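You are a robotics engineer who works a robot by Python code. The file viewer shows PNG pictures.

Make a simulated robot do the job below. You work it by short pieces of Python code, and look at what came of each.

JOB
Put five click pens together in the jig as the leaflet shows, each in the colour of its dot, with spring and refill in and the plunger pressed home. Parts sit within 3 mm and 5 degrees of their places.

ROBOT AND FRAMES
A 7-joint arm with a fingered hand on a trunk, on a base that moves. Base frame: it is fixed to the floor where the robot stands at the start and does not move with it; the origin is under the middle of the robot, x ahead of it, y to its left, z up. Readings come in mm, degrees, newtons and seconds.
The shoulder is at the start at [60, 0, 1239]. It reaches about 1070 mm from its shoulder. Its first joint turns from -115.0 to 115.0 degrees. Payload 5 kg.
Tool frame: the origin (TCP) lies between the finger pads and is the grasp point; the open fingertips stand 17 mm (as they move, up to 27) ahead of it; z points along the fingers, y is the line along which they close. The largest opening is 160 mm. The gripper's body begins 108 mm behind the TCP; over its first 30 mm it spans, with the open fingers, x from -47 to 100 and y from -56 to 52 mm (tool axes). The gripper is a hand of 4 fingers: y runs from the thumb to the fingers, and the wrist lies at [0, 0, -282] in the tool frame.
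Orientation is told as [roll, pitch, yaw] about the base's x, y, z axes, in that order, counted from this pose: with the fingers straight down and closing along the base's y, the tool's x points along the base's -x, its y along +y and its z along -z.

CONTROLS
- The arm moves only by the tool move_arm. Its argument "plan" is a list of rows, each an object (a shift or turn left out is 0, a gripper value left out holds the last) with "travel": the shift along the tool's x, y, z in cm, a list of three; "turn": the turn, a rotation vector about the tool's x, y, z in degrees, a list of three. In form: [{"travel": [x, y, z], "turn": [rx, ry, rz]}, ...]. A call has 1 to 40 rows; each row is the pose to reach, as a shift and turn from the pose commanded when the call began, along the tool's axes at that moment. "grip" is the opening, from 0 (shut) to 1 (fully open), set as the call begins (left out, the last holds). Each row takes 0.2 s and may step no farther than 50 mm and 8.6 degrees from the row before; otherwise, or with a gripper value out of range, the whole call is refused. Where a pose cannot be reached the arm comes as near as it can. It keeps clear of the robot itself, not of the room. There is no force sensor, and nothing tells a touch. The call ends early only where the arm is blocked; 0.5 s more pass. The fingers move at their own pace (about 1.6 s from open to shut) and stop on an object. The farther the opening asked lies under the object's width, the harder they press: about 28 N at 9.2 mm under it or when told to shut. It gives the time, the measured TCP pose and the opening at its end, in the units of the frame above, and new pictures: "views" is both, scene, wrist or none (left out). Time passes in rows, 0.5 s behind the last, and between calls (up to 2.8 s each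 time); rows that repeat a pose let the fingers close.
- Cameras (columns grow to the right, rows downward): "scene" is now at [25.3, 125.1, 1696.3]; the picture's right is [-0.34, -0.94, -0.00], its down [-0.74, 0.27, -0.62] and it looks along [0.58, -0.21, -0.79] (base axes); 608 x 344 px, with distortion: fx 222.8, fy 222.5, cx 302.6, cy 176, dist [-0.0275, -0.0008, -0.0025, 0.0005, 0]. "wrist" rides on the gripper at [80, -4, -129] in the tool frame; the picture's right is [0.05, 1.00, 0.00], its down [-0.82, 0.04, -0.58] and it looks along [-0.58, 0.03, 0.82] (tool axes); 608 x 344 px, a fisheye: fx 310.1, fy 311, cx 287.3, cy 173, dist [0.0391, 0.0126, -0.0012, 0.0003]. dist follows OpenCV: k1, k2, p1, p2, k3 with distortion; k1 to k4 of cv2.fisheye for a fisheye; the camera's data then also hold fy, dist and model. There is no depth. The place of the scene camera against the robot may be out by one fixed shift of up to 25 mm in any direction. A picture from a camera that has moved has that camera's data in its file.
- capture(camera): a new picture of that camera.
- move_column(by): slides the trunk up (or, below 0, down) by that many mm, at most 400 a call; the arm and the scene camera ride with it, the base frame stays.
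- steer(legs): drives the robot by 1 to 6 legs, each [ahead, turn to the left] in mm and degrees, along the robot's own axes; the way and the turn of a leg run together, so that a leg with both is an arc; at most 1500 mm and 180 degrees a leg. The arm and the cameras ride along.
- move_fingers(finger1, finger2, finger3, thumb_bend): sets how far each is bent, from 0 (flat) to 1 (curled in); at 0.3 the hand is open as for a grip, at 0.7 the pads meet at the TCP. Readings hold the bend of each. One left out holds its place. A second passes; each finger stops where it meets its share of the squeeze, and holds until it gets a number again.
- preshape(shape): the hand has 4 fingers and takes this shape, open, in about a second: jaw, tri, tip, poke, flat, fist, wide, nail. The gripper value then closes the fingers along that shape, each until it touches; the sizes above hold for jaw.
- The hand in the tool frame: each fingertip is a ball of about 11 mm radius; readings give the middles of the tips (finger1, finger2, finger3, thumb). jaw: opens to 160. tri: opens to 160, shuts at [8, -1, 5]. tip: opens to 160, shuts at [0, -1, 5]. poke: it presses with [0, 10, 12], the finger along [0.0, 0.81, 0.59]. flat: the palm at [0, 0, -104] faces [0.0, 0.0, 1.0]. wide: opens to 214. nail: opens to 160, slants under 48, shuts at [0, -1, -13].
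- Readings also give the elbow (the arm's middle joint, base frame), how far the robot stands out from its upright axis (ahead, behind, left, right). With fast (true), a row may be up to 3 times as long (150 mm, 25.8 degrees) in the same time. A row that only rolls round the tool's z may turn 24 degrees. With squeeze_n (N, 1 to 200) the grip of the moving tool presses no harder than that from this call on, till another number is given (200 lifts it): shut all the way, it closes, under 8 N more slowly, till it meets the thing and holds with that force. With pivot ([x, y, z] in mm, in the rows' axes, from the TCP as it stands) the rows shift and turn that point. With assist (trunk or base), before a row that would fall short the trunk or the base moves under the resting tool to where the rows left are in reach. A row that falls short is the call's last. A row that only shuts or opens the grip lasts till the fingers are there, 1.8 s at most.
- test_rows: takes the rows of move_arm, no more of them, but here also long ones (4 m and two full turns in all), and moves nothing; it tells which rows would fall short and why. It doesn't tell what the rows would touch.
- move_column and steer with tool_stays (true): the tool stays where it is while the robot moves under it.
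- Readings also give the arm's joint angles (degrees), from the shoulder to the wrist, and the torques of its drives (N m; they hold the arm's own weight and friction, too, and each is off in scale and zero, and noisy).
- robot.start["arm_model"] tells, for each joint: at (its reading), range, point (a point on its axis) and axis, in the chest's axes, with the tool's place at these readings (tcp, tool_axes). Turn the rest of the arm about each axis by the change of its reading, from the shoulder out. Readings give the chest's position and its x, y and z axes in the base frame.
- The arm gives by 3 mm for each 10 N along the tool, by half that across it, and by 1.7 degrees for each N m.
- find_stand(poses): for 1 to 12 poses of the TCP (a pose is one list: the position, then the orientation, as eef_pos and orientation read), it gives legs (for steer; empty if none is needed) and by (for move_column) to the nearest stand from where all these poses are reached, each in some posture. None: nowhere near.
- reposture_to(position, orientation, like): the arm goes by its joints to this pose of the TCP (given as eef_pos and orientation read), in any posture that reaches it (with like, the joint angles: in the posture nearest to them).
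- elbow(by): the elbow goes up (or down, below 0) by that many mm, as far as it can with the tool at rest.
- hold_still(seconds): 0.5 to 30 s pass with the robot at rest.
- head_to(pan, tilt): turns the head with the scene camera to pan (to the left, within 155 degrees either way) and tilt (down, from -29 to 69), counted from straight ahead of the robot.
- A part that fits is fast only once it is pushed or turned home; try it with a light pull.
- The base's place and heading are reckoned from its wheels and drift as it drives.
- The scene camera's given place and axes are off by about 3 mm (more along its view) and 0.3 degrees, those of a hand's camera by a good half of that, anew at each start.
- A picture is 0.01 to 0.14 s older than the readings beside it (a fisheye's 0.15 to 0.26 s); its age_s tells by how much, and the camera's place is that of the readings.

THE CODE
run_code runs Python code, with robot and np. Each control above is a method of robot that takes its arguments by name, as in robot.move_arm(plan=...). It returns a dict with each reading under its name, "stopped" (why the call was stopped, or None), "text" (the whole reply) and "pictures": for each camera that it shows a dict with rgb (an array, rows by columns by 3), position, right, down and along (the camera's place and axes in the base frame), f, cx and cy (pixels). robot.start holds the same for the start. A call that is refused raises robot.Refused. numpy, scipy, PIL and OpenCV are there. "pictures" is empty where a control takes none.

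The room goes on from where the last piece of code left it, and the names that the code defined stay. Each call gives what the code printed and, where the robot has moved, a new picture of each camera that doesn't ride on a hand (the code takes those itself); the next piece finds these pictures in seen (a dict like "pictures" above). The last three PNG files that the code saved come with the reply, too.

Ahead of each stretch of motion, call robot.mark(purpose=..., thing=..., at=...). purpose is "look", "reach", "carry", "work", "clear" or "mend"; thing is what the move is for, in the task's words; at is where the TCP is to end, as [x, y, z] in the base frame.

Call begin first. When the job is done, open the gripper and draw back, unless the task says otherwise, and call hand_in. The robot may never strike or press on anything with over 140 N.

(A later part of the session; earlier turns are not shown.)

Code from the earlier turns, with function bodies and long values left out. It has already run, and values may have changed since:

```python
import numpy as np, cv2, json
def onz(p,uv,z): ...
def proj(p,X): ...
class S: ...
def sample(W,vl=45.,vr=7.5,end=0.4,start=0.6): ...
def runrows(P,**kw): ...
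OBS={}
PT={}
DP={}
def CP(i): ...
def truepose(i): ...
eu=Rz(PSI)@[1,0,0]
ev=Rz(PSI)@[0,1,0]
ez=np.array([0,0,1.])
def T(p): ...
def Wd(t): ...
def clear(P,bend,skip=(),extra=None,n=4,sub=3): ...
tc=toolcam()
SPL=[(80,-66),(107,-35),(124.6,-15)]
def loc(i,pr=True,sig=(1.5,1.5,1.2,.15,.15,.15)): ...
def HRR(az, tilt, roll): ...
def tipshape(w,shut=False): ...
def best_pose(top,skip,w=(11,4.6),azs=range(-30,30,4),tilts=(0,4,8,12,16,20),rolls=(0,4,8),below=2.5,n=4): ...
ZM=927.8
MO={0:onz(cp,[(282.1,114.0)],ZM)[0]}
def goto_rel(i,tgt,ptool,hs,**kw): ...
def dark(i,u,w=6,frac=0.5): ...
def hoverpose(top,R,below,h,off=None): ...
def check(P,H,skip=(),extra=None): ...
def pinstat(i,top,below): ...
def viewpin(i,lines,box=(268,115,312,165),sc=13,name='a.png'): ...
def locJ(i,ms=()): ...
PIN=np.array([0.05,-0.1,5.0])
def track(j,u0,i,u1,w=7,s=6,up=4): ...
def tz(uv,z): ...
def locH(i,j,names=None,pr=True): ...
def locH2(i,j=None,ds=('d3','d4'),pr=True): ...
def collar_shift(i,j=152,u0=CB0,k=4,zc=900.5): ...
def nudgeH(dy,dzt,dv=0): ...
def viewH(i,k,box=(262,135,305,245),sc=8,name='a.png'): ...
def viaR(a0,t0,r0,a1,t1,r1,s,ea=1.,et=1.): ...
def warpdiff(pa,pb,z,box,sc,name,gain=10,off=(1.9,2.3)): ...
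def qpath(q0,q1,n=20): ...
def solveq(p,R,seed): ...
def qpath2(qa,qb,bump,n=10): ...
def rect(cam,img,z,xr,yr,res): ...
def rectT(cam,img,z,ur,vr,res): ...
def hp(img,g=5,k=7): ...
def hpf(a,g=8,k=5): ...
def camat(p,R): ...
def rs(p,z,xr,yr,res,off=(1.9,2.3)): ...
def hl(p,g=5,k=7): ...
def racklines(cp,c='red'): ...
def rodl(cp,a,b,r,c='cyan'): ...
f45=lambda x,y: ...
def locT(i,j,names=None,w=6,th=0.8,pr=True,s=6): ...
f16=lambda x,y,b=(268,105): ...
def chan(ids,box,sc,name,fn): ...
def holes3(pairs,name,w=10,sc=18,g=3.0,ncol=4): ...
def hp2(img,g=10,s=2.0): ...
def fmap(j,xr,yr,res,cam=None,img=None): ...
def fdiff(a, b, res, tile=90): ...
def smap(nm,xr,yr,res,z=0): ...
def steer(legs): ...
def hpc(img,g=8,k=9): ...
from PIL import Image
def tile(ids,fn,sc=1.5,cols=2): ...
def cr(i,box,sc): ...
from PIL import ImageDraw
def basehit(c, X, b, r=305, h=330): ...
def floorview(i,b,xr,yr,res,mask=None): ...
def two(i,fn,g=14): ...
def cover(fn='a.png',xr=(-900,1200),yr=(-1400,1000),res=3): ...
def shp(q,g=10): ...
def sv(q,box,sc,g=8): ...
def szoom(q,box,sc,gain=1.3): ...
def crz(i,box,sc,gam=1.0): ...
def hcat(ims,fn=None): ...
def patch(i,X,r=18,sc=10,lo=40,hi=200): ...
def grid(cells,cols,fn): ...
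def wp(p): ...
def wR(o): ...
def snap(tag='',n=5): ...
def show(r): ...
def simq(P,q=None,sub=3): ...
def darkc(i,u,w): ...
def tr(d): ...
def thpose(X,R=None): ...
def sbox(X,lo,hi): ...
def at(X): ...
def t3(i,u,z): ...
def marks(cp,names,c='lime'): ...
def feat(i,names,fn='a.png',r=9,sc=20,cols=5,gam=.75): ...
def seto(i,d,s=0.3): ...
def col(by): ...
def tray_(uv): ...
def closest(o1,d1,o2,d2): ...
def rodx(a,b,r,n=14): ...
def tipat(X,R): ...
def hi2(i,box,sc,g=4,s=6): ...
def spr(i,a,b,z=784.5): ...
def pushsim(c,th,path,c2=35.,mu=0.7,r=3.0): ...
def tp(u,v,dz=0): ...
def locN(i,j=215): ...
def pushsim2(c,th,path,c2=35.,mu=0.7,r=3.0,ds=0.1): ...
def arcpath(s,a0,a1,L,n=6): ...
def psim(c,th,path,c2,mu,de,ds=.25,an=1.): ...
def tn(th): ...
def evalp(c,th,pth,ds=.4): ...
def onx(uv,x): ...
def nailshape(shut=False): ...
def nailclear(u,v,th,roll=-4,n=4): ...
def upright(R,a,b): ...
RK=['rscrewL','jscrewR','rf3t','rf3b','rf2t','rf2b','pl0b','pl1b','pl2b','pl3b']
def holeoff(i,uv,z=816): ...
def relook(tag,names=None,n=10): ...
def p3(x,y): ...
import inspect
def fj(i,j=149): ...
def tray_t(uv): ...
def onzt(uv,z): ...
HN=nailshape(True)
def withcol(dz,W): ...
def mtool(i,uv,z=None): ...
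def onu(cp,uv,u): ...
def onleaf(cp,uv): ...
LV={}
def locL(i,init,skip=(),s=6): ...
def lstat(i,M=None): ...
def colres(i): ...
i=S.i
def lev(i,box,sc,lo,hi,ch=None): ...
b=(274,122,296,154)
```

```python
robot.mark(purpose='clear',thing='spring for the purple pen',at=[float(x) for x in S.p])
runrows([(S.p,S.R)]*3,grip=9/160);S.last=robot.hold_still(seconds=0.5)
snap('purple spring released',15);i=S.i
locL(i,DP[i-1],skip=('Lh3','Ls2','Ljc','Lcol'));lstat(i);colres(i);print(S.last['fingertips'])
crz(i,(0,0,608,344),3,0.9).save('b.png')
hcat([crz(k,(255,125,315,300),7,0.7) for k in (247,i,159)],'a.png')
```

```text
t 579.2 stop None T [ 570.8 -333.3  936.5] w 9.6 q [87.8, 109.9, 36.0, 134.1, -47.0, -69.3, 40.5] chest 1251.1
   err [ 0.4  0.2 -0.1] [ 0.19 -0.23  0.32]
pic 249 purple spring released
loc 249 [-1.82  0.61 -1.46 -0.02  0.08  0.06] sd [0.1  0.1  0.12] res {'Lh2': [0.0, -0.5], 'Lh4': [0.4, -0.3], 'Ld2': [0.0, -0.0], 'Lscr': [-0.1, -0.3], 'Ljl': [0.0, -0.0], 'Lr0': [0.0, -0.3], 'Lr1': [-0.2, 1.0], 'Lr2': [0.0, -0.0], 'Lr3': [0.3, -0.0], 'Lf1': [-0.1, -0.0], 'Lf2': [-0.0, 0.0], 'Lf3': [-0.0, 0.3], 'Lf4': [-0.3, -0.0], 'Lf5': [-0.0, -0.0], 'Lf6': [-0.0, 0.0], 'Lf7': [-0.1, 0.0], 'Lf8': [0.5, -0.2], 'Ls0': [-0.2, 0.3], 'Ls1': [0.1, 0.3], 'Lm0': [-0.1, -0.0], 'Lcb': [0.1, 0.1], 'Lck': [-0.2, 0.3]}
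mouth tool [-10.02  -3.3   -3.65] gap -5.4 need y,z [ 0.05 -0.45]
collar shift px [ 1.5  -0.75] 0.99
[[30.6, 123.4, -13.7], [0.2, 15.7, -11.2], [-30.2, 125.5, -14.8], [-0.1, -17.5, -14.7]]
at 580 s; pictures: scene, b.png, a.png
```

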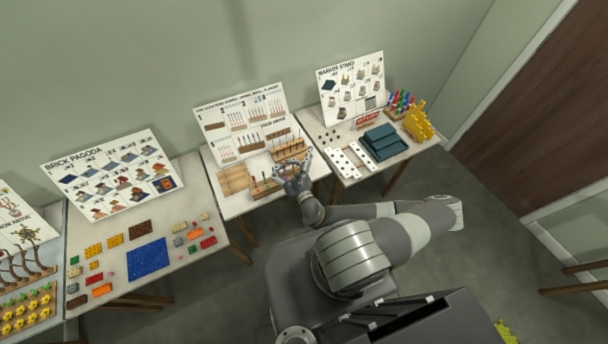

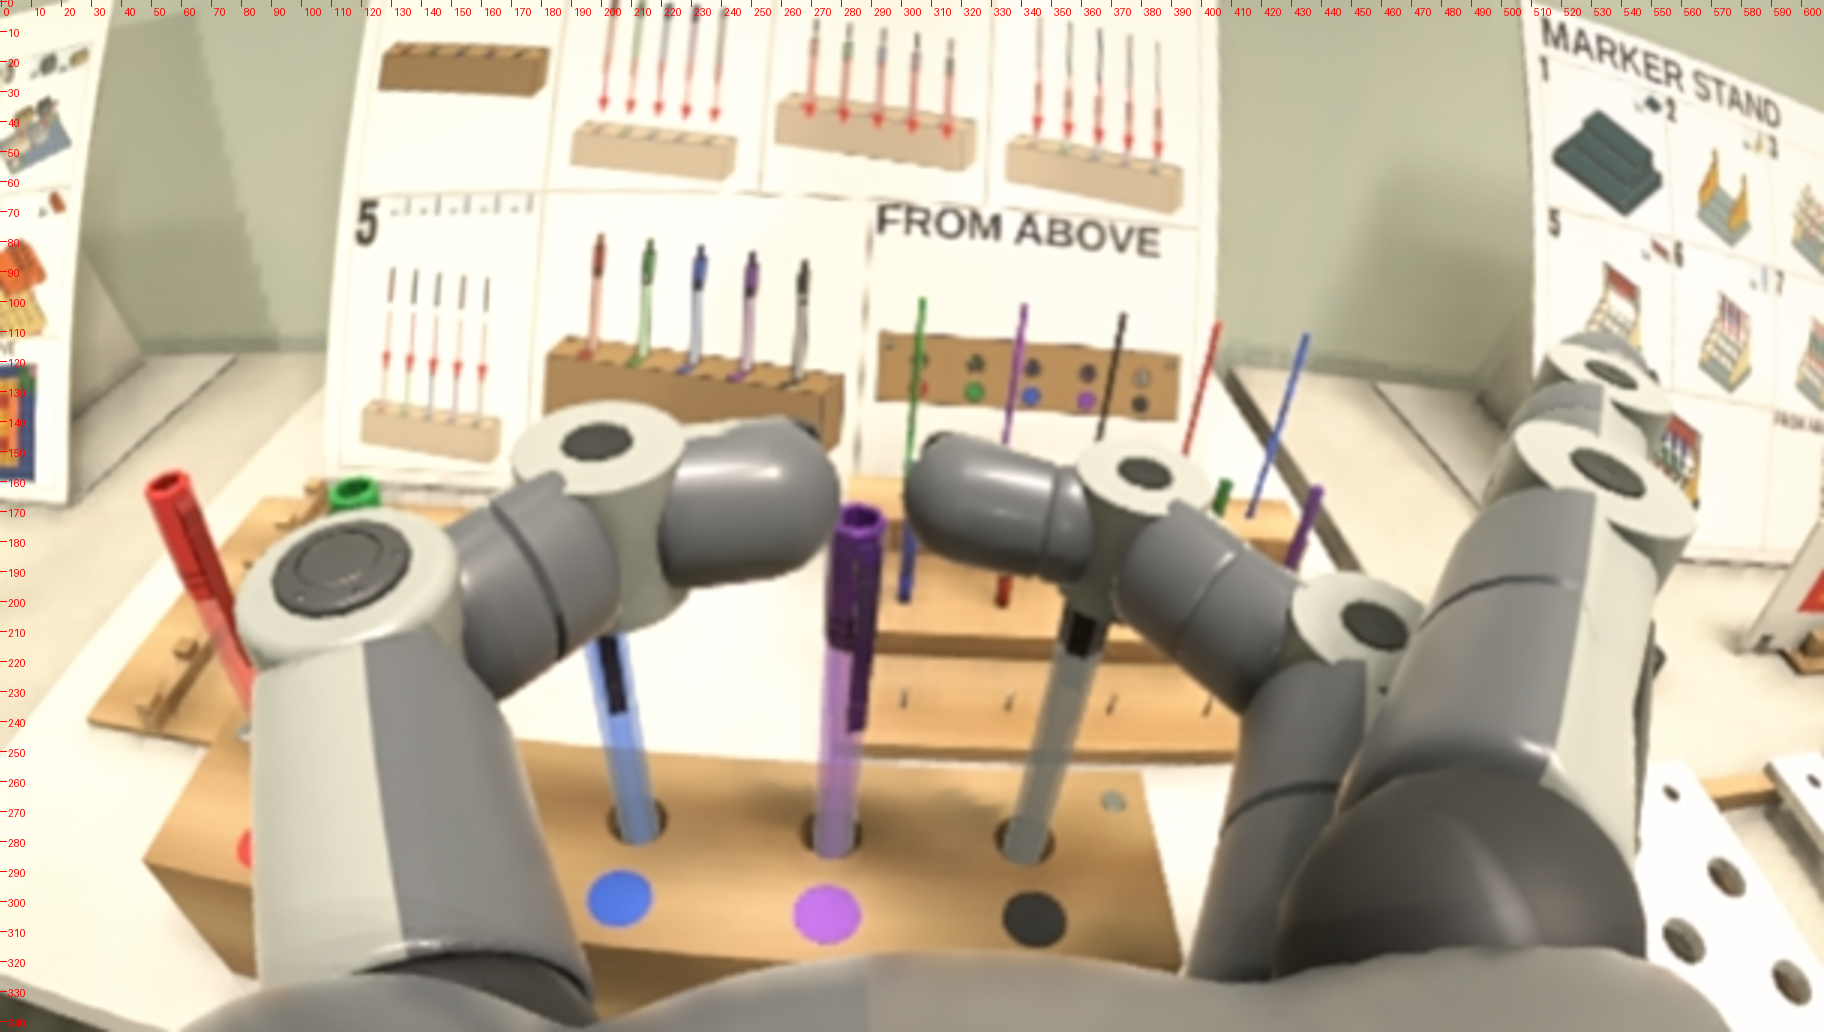

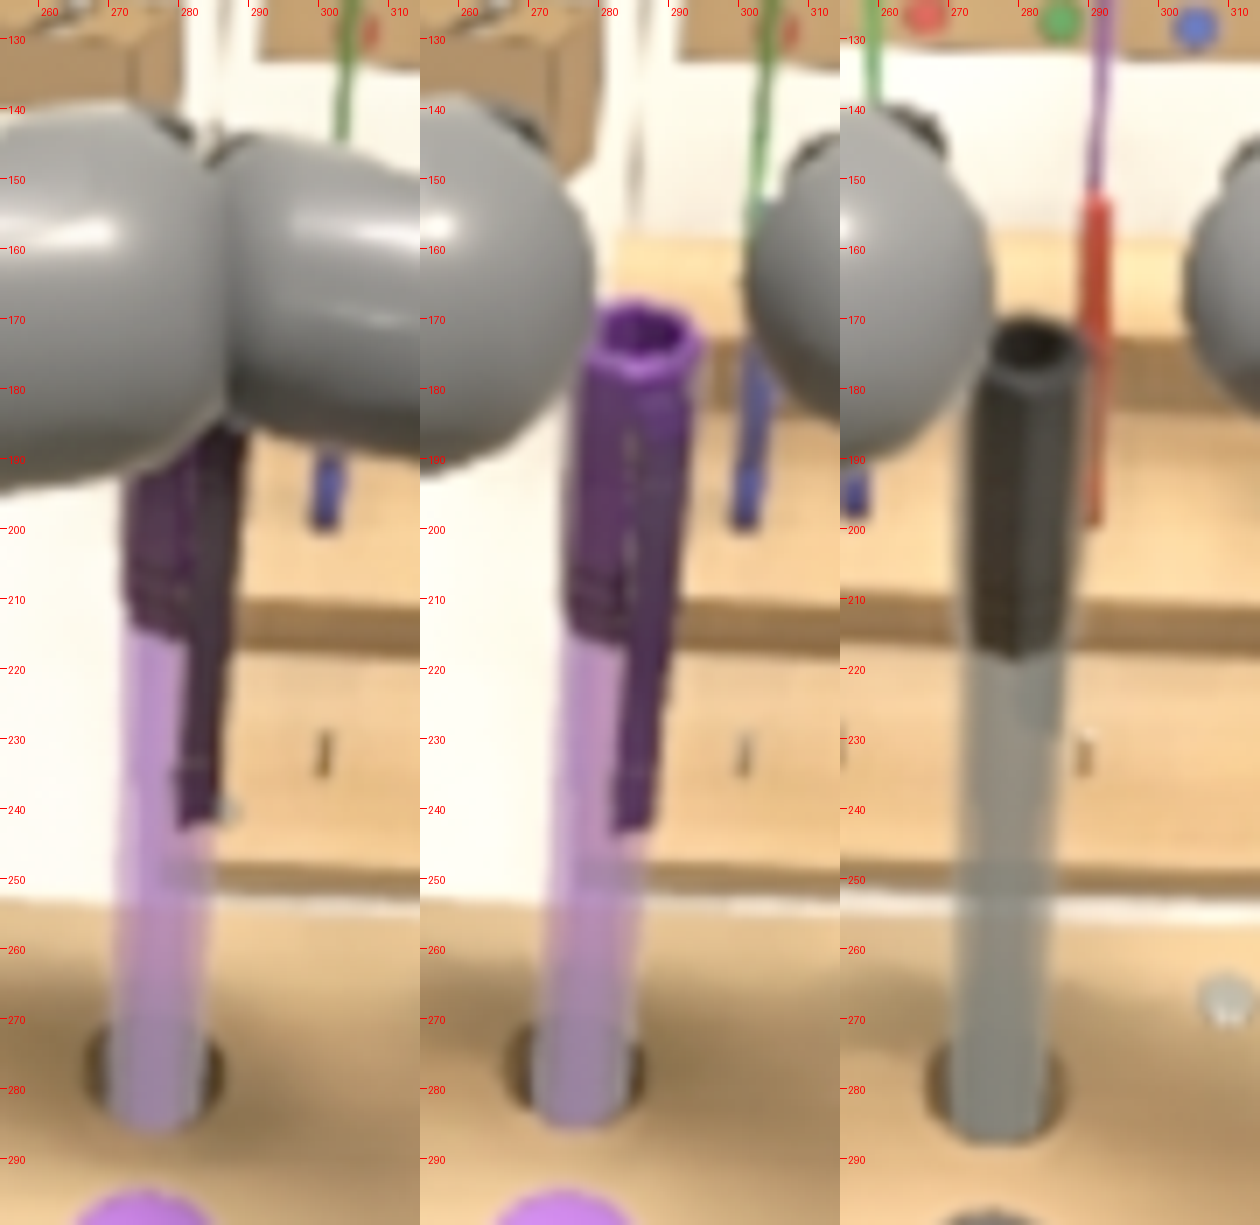

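```python
X,t=mtool(249,(285.8,172.3));print(T(X));MO[3]=X.copy();PT['m3']=X.copy()
for k in (185,193,167,166,210,214,225,234):
    pt,Rt=truepose(k);print(k,T(pt).round(1),T(CP(k)['position']).round(1),np.round(S.pics[k]['q']),(Rt[:,0]).round(2))
holes3([(185,1),(193,0),(193,1),(193,2),(193,3),(193,4),(167,3),(167,2)],'a.png',g=6)
for k in range(5):
    top=T(PT['rf%dt'%k]);print(k,top.round(1),T(PT['rf%db'%k]).round(1),T(PT['pl%dt'%k]).round(1),T(PT['pl%db'%k]).round(1))
print(RK)
```

```text
[ 567.04 -330.45  927.8 ]
185 [ 568.4 -238.   944.3] [ 640.8 -246.  1080.5] [ 34.  40.  28. 107. -47.  44. 102.] [ 0.99 -0.13  0.07]
193 [ 573.6 -342.9  991.7] [ 643.7 -347.4 1129.3] [ 26.  36.   5.  98. -21.  46.  68.] [ 0.99 -0.1   0.09]
167 [ 628.4 -329.4  983.1] [ 696.8 -331.9 1121.6] [ 38.  45.  28.  89. -46.  55.  84.] [ 0.99 -0.08  0.1 ]
166 [ 570.7 -331.1  954.1] [ 439.3 -325.6 1035.1] [ 57.  67.  12. 117. -32. -98. 112.] [ 0.01 -0.    1.  ]
210 [ 741.4 -492.9  918.9] [ 785.2 -434.4 1055. ] [ 30.  73.  32.  72. -59.  48.  45.] [0.63 0.77 0.07]
214 [ 740.8 -496.5  940.9] [ 784.  -437.7 1077.1] [ 31.  72.  33.  73. -60.  48.  45.] [0.63 0.77 0.07]
225 [ 739.9 -492.5  932.3] [ 784.2 -430.4 1066.6] [ 29.  71.  32.  74. -60.  48.  47.] [0.63 0.77 0.05]
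234 [ 731.3 -504.2  951.6] [ 775.4 -441.8 1085.8] [ 32.  66.  33.  78. -59.  50.  45.] [0.63 0.77 0.05]
0 [ 742.2 -350.4  899. ] [ 742.4 -350.4  816.1] [ 699.8 -350.7  857.7] [ 699.  -350.4  801.3]
1 [ 742.2 -386.3  898.9] [ 742.4 -386.6  816.1] [ 699.6 -386.7  857.7] [ 699.2 -386.5  801.2]
2 [ 742. -422.  899.] [ 742.4 -422.6  816.1] [ 699.6 -422.7  857.6] [ 699.1 -422.3  801.3]
3 [ 741.8 -458.5  899. ] [ 742.4 -459.1  816.1] [ 699.3 -458.4  857.7] [ 699.2 -458.3  801.3]
4 [ 742.1 -494.7  899. ] [ 742.6 -494.8  816.1] [ 699.3 -494.8  857.7] [ 699.1 -494.5  801.3]
['rscrewL', 'jscrewR', 'rf3t', 'rf3b', 'rf2t', 'rf2b', 'pl0b', 'pl1b', 'pl2b', 'pl3b']
at 580 s; pictures: a.png
```

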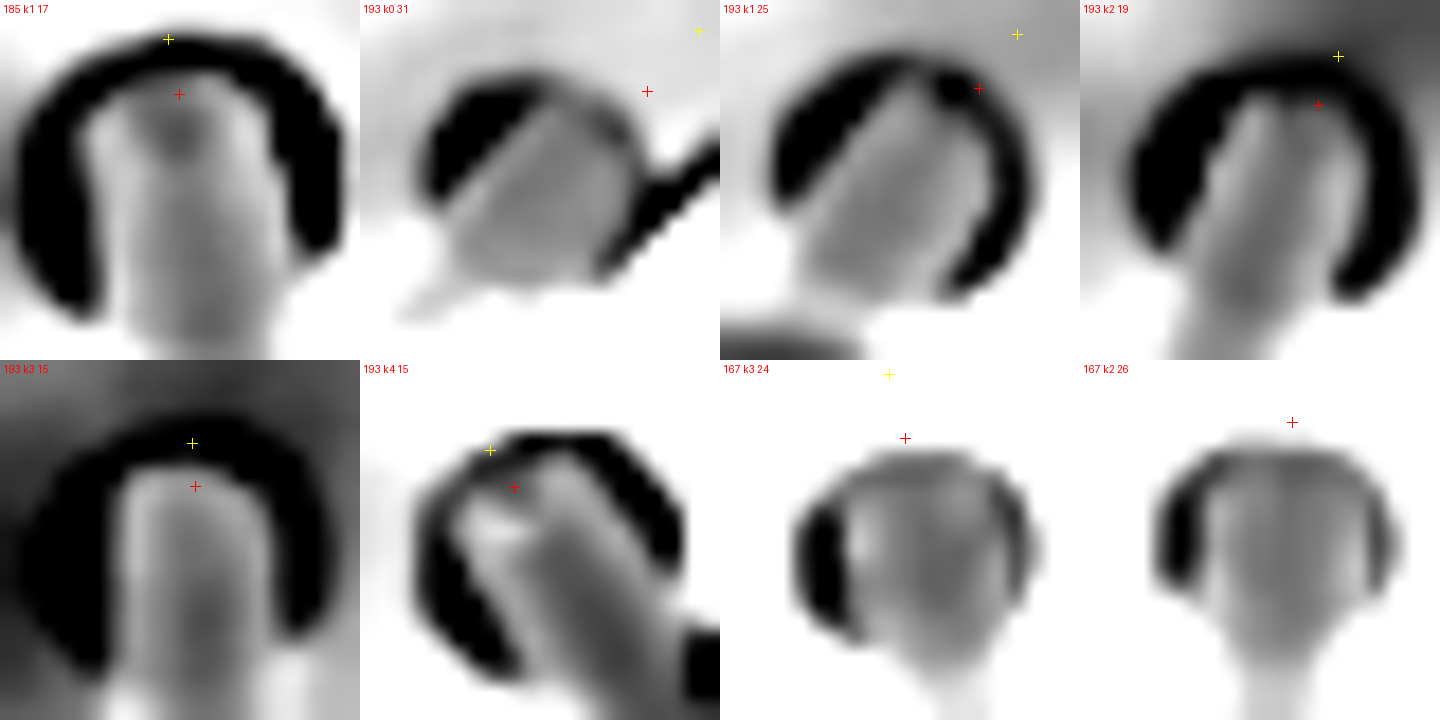

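```python
for k in range(5):
    skip=['rf%d'%j for j in range(k+1)]
    print(k,[ (a,best_pose(T(PT['rf%dt'%k]),skip,w=(12,3.3),azs=(a,),tilts=(4,),rolls=(-4.4,),below=5)[0][0]) for a in (30,40,50,60)])
R50=HRR(50,4,-4.4)
HO={**HN,'f2':[(61,-52),(38,-19),(15.7,-12)],'th':[(-68,-50),(-42,-17),(-17.5,-14)],'f1':SPL,'f3':SPL}
pv=Wd([575,-345,985])
W=[(S.p+ez*14,S.R),(S.p+ez*36-2*eu,HRR(14,82,0)),(Wd([572,-340,985]),HRR(32,42,-2)),(pv,R50)]
P=sample(W,vl=35,vr=7.8,start=0.5,end=0.5)
check(P,HO)
```

```text
0 [(30, (-3.8, 'rf3', 'f3tip')), (40, (6.2, 'rf1', 'f2tip')), (50, (4.2, 'leaflet', 'f1tip')), (60, (-5.9, 'leaflet', 'f1tip'))]
1 [(30, (-4.0, 'rf4', 'f3tip')), (40, (6.2, 'rf2', 'f2tip')), (50, (4.3, 'leaflet', 'f1tip')), (60, (-5.9, 'leaflet', 'f1tip'))]
2 [(30, (2.1, 'rf3', 'f2tip')), (40, (6.3, 'rf3', 'f2tip')), (50, (4.4, 'leaflet', 'f1tip')), (60, (-5.7, 'leaflet', 'f1tip'))]
3 [(30, (1.7, 'rf4', 'f2tip')), (40, (5.9, 'rf4', 'f2tip')), (50, (6.9, 'leaflet', 'f1tip')), (60, (-5.6, 'leaflet', 'f1tip'))]
4 [(30, (41.4, 'pl4', 'thtip')), (40, (32.7, 'leaflet', 'f1mid')), (50, (21.1, 'leaflet', 'f1tip')), (60, (8.6, 'leaflet', 'f1tip'))]
q range [ -4.  25.  -4. 120. -43. -69.  17.] [ 88. 107.  59. 147.  22.  31.  38.] max step [18.9  9.7 17.5  5.4 11.9 10.1  5.7]
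14 rows; nearest: [(9.6, 'bar2', 'thmid', 0), (10.4, 'bar4', 'f2mid', 0), (10.8, 'bar3', 'thtip', 0), (36.6, 'bar1', 'thmid', 0)]
would fall short: row 4, 5 (row 4: joint 4 at its end (1 is at the shoulder); short by 2.0 mm and 3.0 degrees; another posture of the arm reaches the last pose; with assist the robot looks for a place from which the rows are in reach)
at 580 s; pictures: scene
```

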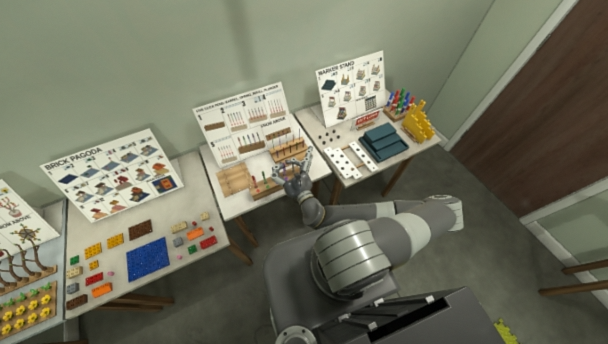

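```python
R44=HRR(44,4,-4.4)
print([best_pose(T(PT['rf%dt'%k]),['rf%d'%j for j in range(k+1)],w=(12,3.3),azs=(44,),tilts=(4,),rolls=(-4.4,),below=5)[0][0] for k in range(5)])
pv=Wd([580,-345,985])
W=[(S.p+ez*12+2*eu,HRR(12,90,0)),(S.p+ez*34+18*eu-6*ev,HRR(24,84,0)),(Wd([604,-350,985]),HRR(44,62,-1)),(Wd([598,-350,988]),HRR(50,32,-3)),(pv,R44)]
P=sample(W,vl=35,vr=7.8,start=0.5,end=0.5)
check(P,HO)
```

```text
[(8.0, 'rf1', 'f2tip'), (8.0, 'rf2', 'f2tip'), (8.2, 'rf3', 'f2tip'), (7.8, 'rf4', 'f2tip'), (29.0, 'leaflet', 'f1mid')]
q range [ 41.  39.  39. 119. -66. -66.  41.] [ 87. 106.  61. 137. -46.  45.  79.] max step [ 6.5  8.3  3.6  2.2  5.5 10.2  5.6]
15 rows; nearest: [(8.6, 'bar4', 'f2mid', 0), (8.7, 'bar2', 'thmid', 0), (9.4, 'bar3', 'thtip', 0), (36.3, 'bar1', 'thmid', 0)]
every row is in reach
at 580 s; pictures: scene
```

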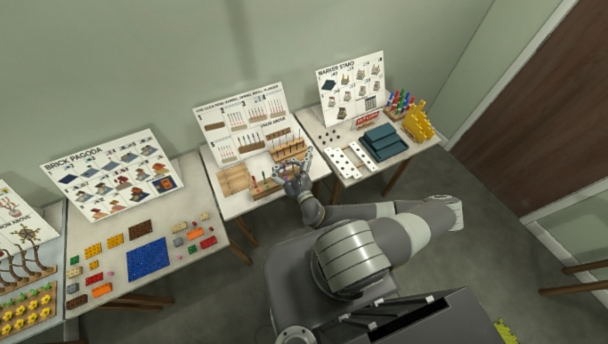

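```python
robot.mark(purpose='reach',thing='green refill',at=[float(x) for x in PT['rf0t']-5*ez])
r=runrows(P)
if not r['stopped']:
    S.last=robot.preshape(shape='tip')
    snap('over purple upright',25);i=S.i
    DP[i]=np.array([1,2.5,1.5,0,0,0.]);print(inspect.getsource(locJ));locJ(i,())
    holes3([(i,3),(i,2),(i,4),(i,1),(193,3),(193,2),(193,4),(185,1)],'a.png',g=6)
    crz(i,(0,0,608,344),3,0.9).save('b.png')
```

```text
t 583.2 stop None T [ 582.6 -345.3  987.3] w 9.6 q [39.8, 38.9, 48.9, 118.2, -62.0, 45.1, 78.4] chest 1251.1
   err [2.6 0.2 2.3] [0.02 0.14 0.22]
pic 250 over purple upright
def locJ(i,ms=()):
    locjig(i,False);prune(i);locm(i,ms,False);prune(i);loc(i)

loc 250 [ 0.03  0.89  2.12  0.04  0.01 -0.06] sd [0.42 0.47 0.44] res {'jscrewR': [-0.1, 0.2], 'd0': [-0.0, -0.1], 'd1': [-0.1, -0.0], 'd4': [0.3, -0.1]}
at 584 s; pictures: scene, a.png, b.png
```

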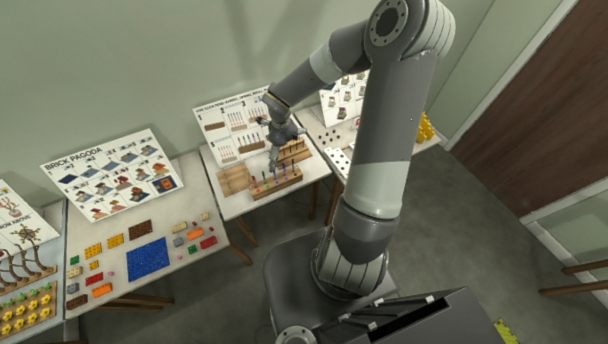

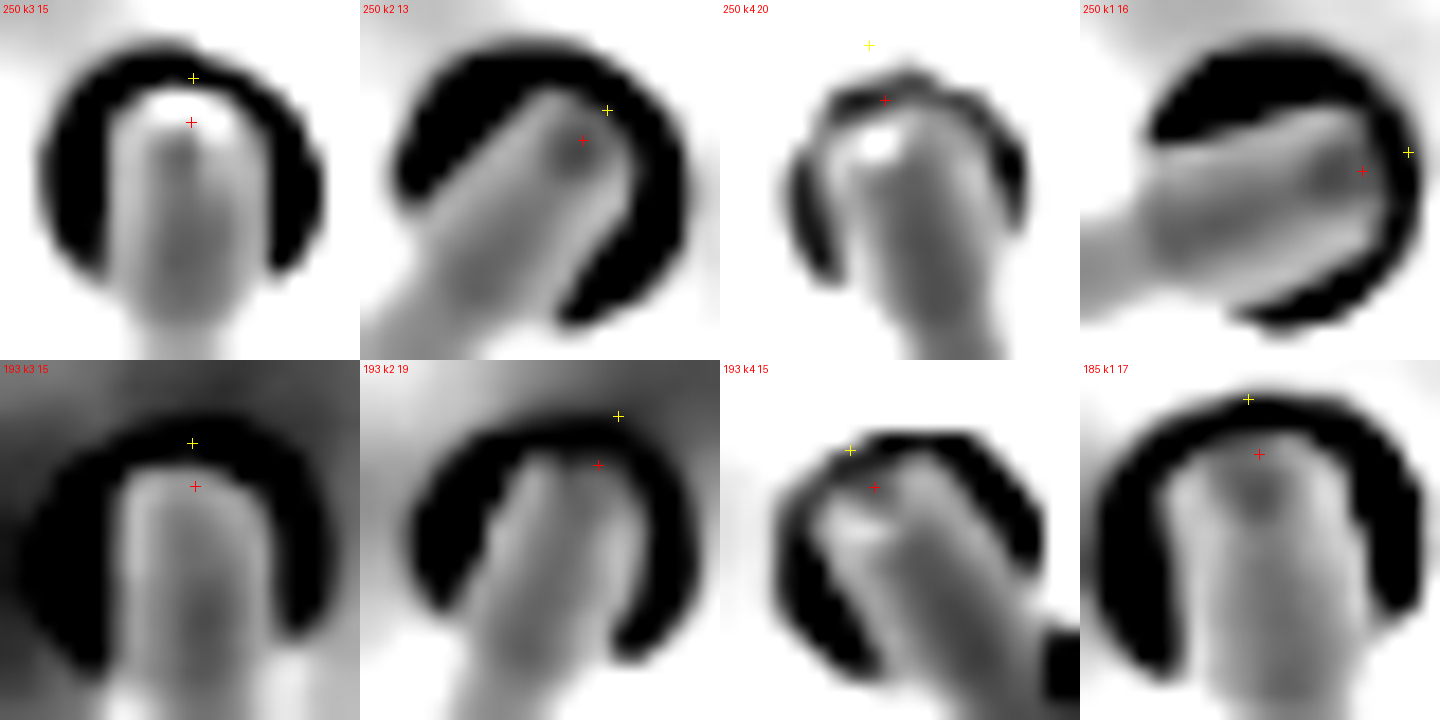

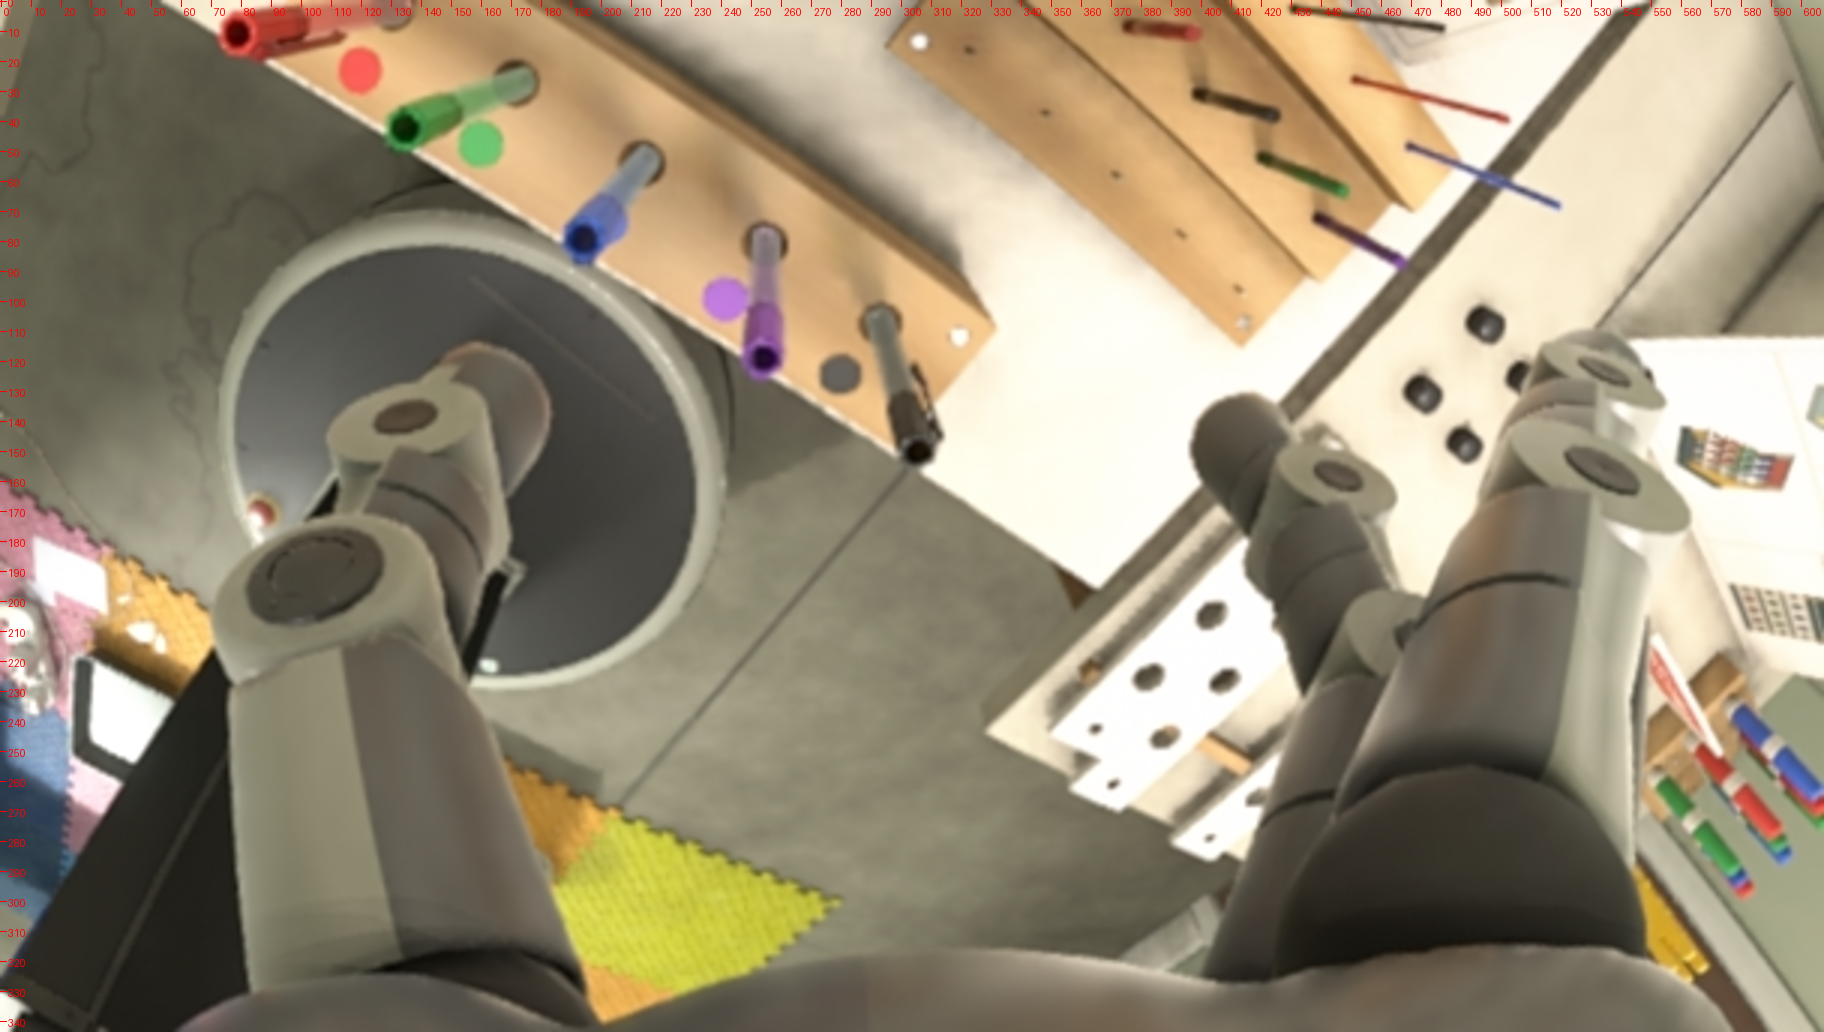

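```python
def upm(i,ks,pr=True):
    for k in ks:
        u=proj(CP(i),MO[k])[0];rp=np.linalg.norm(proj(CP(i),MO[k]+3.4*eu)[0]-u)
        if not(10<u[0]<598 and 8<u[1]<334): continue
        uu,r=dark(i,u,w=rp*1.3);X=onz(CP(i),uu,ZM)[0]
        if pr: print('mouth',k,T(MO[k]).round(1),'->',T(X).round(1))
        MO[k]=X;PT['m%d'%k]=X.copy()
upm(250,range(5))
offr=np.array([1.0,1.5,2.2])
ph=hoverpose(PT['rf0t'],R44,5,18,off=offr)
a=T(S.p);b=T(ph)
W=[(Wd([a[0]+0.55*(b[0]-a[0]),a[1]+0.55*(b[1]-a[1]),978]),R44),(ph+ez*30-6*eu,R44),(ph,R44)]
P=sample(W,vl=18,start=0.6,end=0.4)
check(P,tipshape(60),skip=('rf0',));clear(P,tipshape(12))
```

```text
mouth 0 [ 566.5 -191.2  927.8] -> [ 566.8 -191.7  927.8]
mouth 1 [ 567.1 -237.6  927.8] -> [ 567.9 -237.   927.8]
mouth 2 [ 567.2 -283.1  927.8] -> [ 567.6 -283.   927.8]
mouth 3 [ 567.  -330.5  927.8] -> [ 566.7 -331.3  927.8]
mouth 4 [ 567.6 -375.   927.8] -> [ 567.9 -374.8  927.8]
q range [ 25.  40.  41.  84. -66.  46.  66.] [ 39.  61.  48. 116. -62.  58.  77.] max step [1.6 2.4 0.8 3.7 0.6 1.7 1.5]
12 rows; nearest: [(15.8, 'rf1', 'f2tip', 11), (20.5, 'leaflet', 'f1tip', 11), (33.5, 'rf2', 'f2tip', 11), (42.6, 'bar3', 'thtip', 0)]
every row is in reach
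12 rows; nearest: [(8.6, 'rf0', 'thtip', 11), (14.4, 'rf1', 'f2tip', 11), (20.5, 'leaflet', 'f1tip', 11), (41.4, 'rf2', 'f2mid', 11)]
at 584 s; pictures: scene
```

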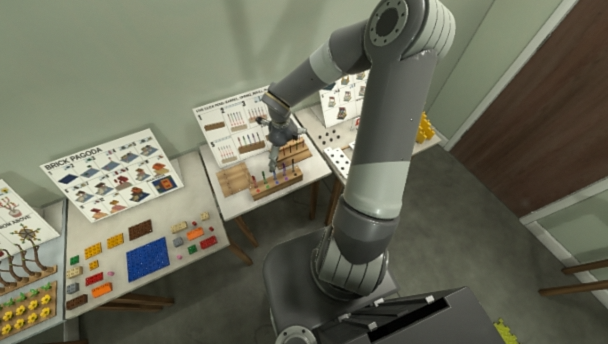

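```python
runrows(P,grip=12/160,squeeze_n=30);S.last=robot.hold_still(seconds=0.5)
snap('hover rf0',10);i=S.i
DP[i]=np.array([1,2.,1.5,-0.2,0.1,0.1])
crz(i,(0,0,608,344),3,0.9).save('b.png')
print(S.last['fingertips'])
names=['rscrewL','jscrewR','d2','d3','d4','h2','h3','h4']+['rf%d%s'%(k,s) for k in range(5) for s in 'tb']+['pl%d%s'%(k,s) for k in range(5) for s in 'tb']
feat(i,names,'a.png',r=8,sc=16,cols=7)
```

```text
t 587.0 stop None T [ 742.  -350.9  916.2] w 14.1 q [24.9, 61.1, 41.8, 84.6, -66.8, 56.3, 67.5] chest 1251.4
   err [1.4 1.1 1.4] [0.02 0.14 0.22]
pic 251 hover rf0
[[29.6, 118.1, -8.8], [-0.4, 16.2, 5.7], [-30.4, 120.4, -11.6], [0.0, -19.2, 4.4]]
at 587 s; pictures: scene, b.png, a.png
```

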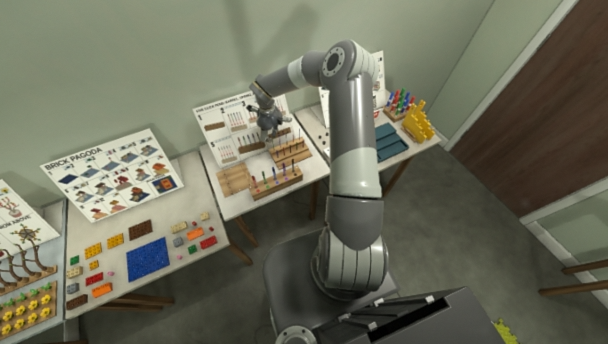

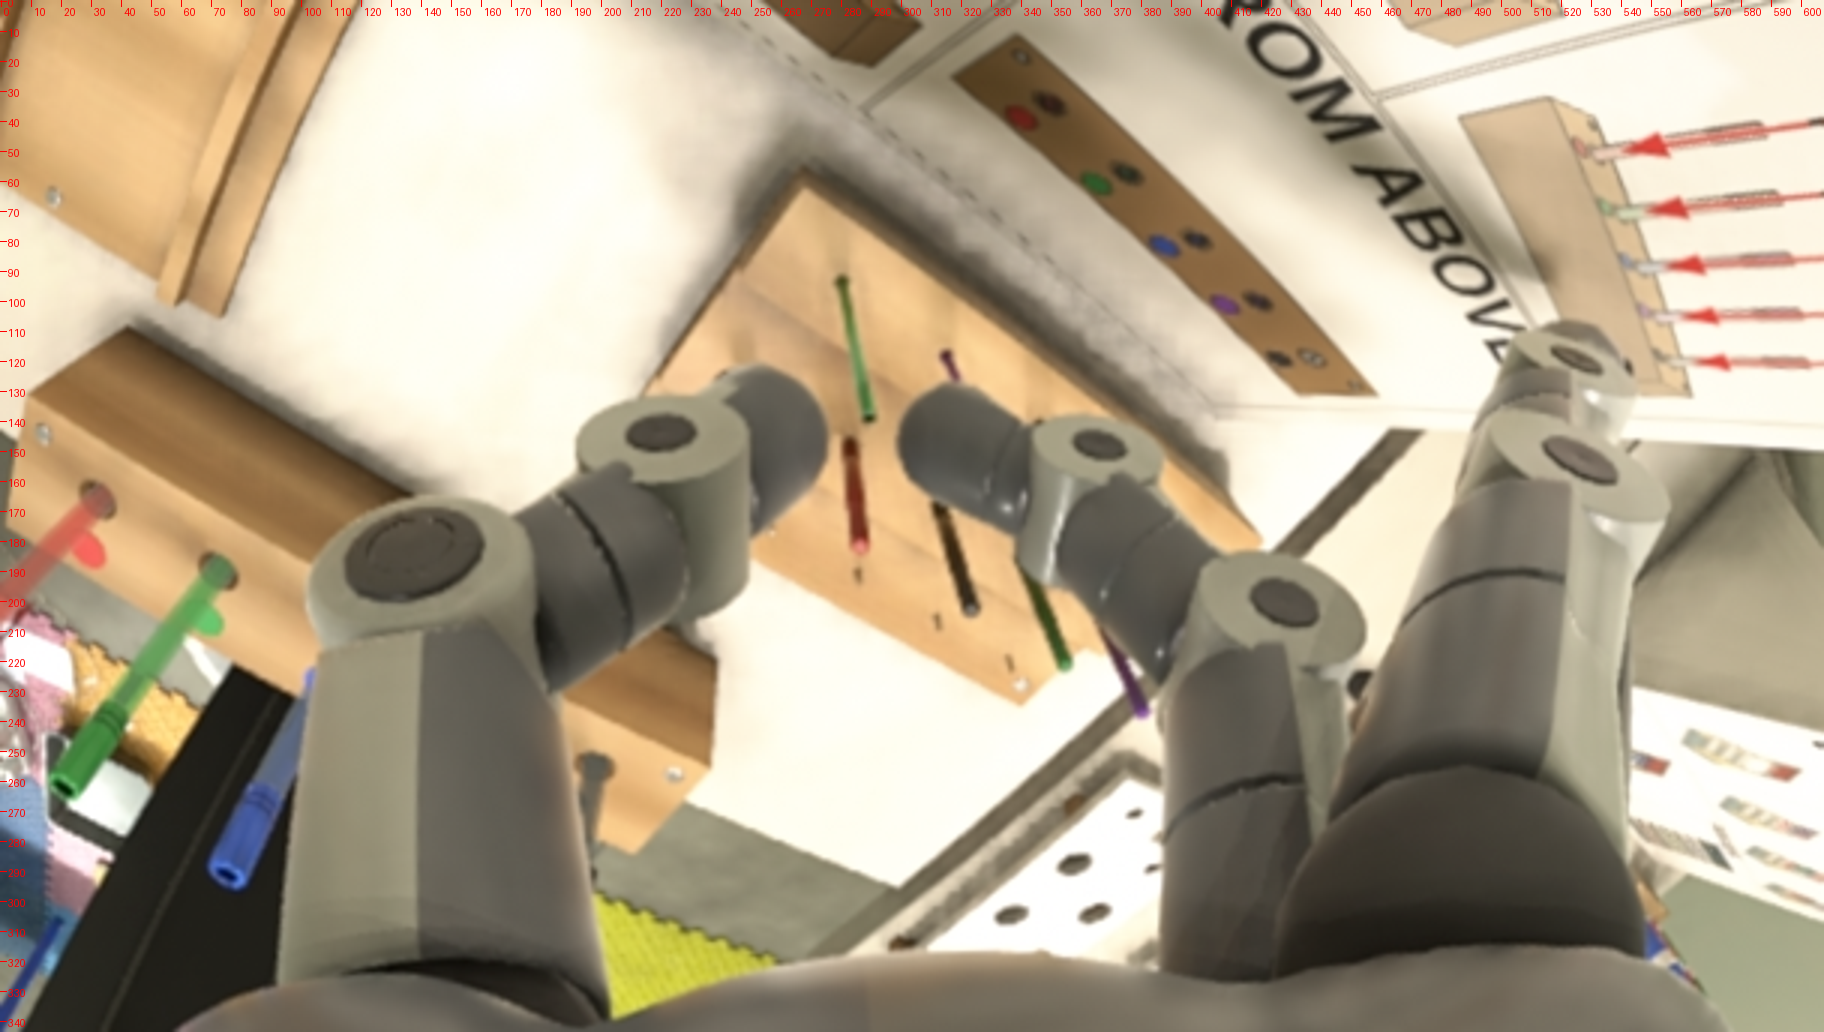

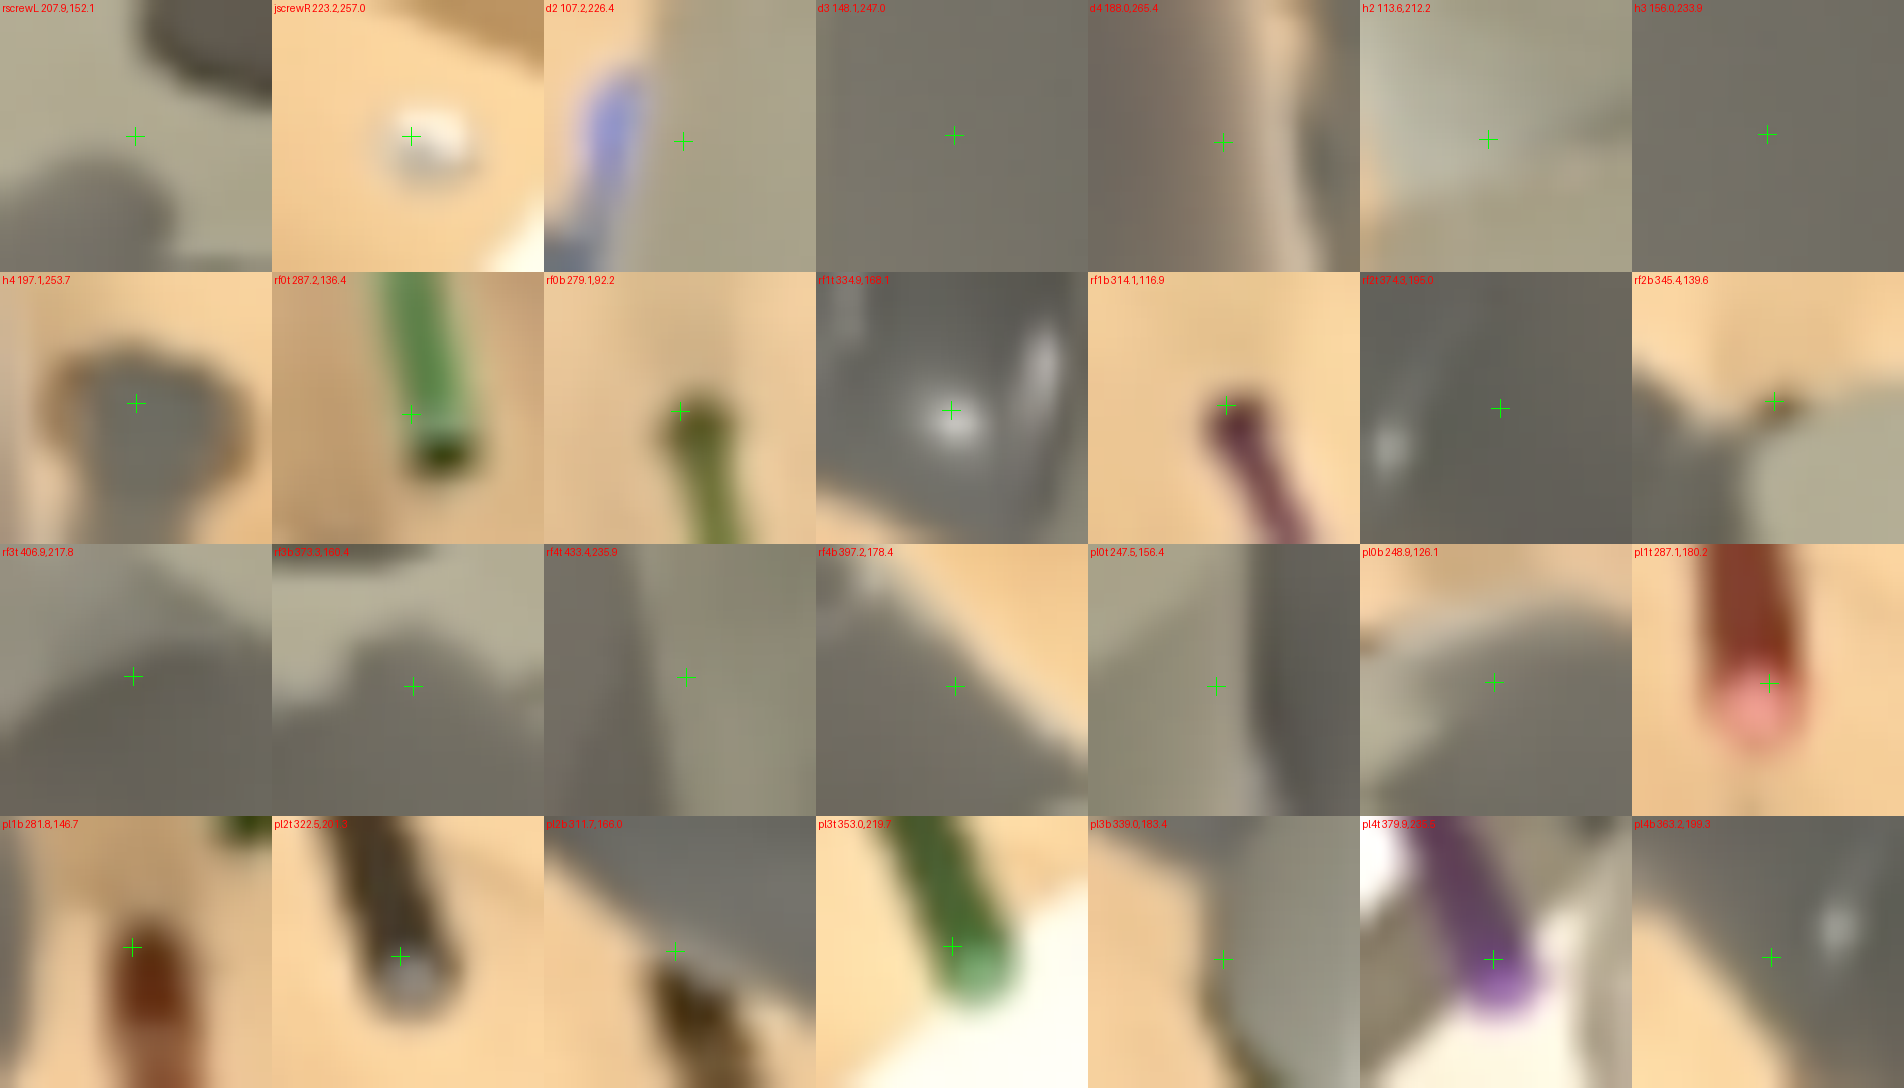

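```python
i=251
print([n for n in PT if 'screw' in n])
seto(i,{'jscrewR':(1.1,.7),'rf0b':(1.1,1.2),'rf1b':(.7,1.2),'pl1b':(1.0,1.2),'pl2t':(.8,1.2),'pl3t':(1.4,1.3),'pl4t':(.3,1.2),'h4':(.6,1.3),'rf0t':(1.9,2.4)},0.4)
loc(i,sig=(2.5,2.5,2,.25,.25,.25))
feat(i,[n for n in PT if 'screw' in n]+['h0','h1','d0','d1','m1','m2'],'a.png',r=9,sc=16,cols=6)
```

```text
['jscrewL', 'rscrewL', 'jscrewR', 'tscrewF', 'tscrewB', 'rscrewR', 'screwN']
loc 251 [ 1.02  3.38  0.78 -0.29  0.09  0.13] sd [0.23 0.29 0.57] res {'jscrewR': [-0.3, 0.3], 'rf0b': [-0.0, 0.2], 'rf1b': [0.3, 0.1], 'pl1b': [-0.1, -0.0], 'pl2t': [0.2, 0.2], 'pl3t': [-0.5, -0.1], 'pl4t': [0.5, -0.1], 'h4': [0.2, -0.2], 'rf0t': [-0.2, -0.2]}
at 587 s; pictures: a.png
```

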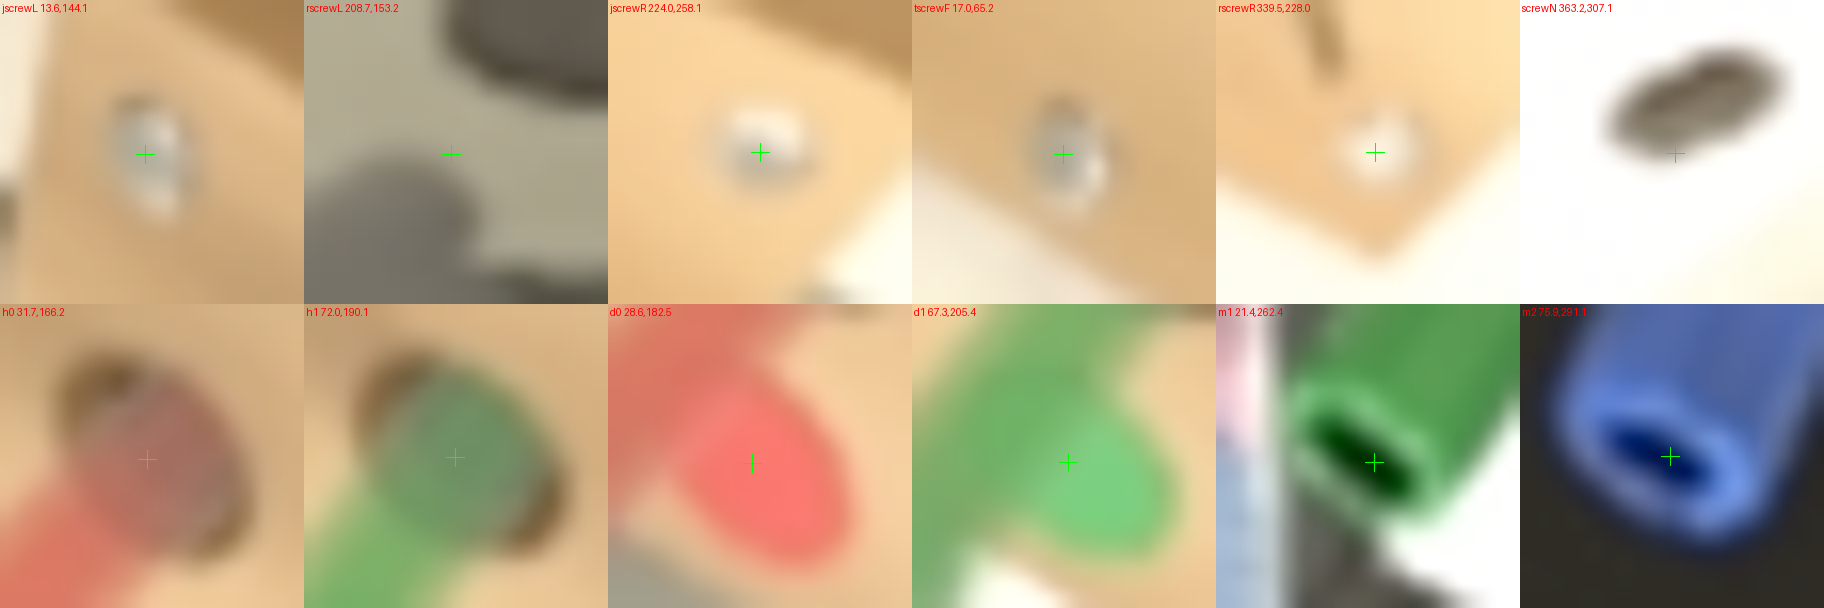

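```python
seto(i,{'jscrewL':(.5,.3),'tscrewF':(.4,.2),'h0':(.3,.2),'h1':(.3,0),'m1':(-.6,-.3),'m2':(-.6,.1),'rscrewR':(.3,-.1)},0.4)
loc(i,sig=(2.5,2.5,2,.25,.25,.25))
top=onz(CP(i),(289.1,138.8),899)[0];print(T(top));pinstat(i,top,5)
P=goto_rel(i,top-5*ez,PIN,(11,4,0))
runrows(P);S.last=robot.hold_still(seconds=0.5)
snap('at rf0',10);i=S.i
locT(i,i-1,w=5,s=7,pr=False);print(DP[i].round(2),len([1 for k in OBS if k[0]==i]));pinstat(i,top,5)
viewpin(i,rodl(CP(i),top,top-5*ez,1.5)+[(proj(tc,PIN+np.array([[-3,0,0],[3,0,0]])),'magenta')],box=(268,120,312,170))
```

```text
loc 251 [ 1.05  3.11  0.72 -0.18  0.1   0.07] sd [0.2  0.24 0.33] res {'jscrewR': [-0.2, 0.5], 'rf0b': [-0.1, 0.1], 'rf1b': [0.3, 0.1], 'pl1b': [-0.1, 0.0], 'pl2t': [0.2, 0.2], 'pl3t': [-0.4, -0.0], 'pl4t': [0.6, -0.0], 'h4': [0.2, -0.1], 'rf0t': [-0.5, -0.4], 'jscrewL': [-0.3, -0.3], 'tscrewF': [-0.1, -0.0], 'h0': [-0.1, -0.2], 'h1': [-0.2, 0.0], 'm1': [0.5, 0.2], 'm2': [0.5, -0.2], 'rscrewR': [-0.1, 0.3]}
[ 742.17 -350.75  899.  ]
pinch above wanted 18.4 needed shift tool [-1.77  0.66 -0.06]
t 588.6 stop None T [ 741.4 -352.2  898.8] w 13.2 q [24.4, 62.5, 40.7, 84.5, -67.2, 54.5, 68.6] chest 1251.4
   err [1.8 1.4 2.5] [0.09 0.07 0.32]
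pic 252 at rf0
[ 0.78  1.97  1.01 -0.15  0.15  0.02] 12
pinch above wanted 0.2 needed shift tool [-0.36  1.05  0.06]
at 589 s; pictures: scene, a.png
```

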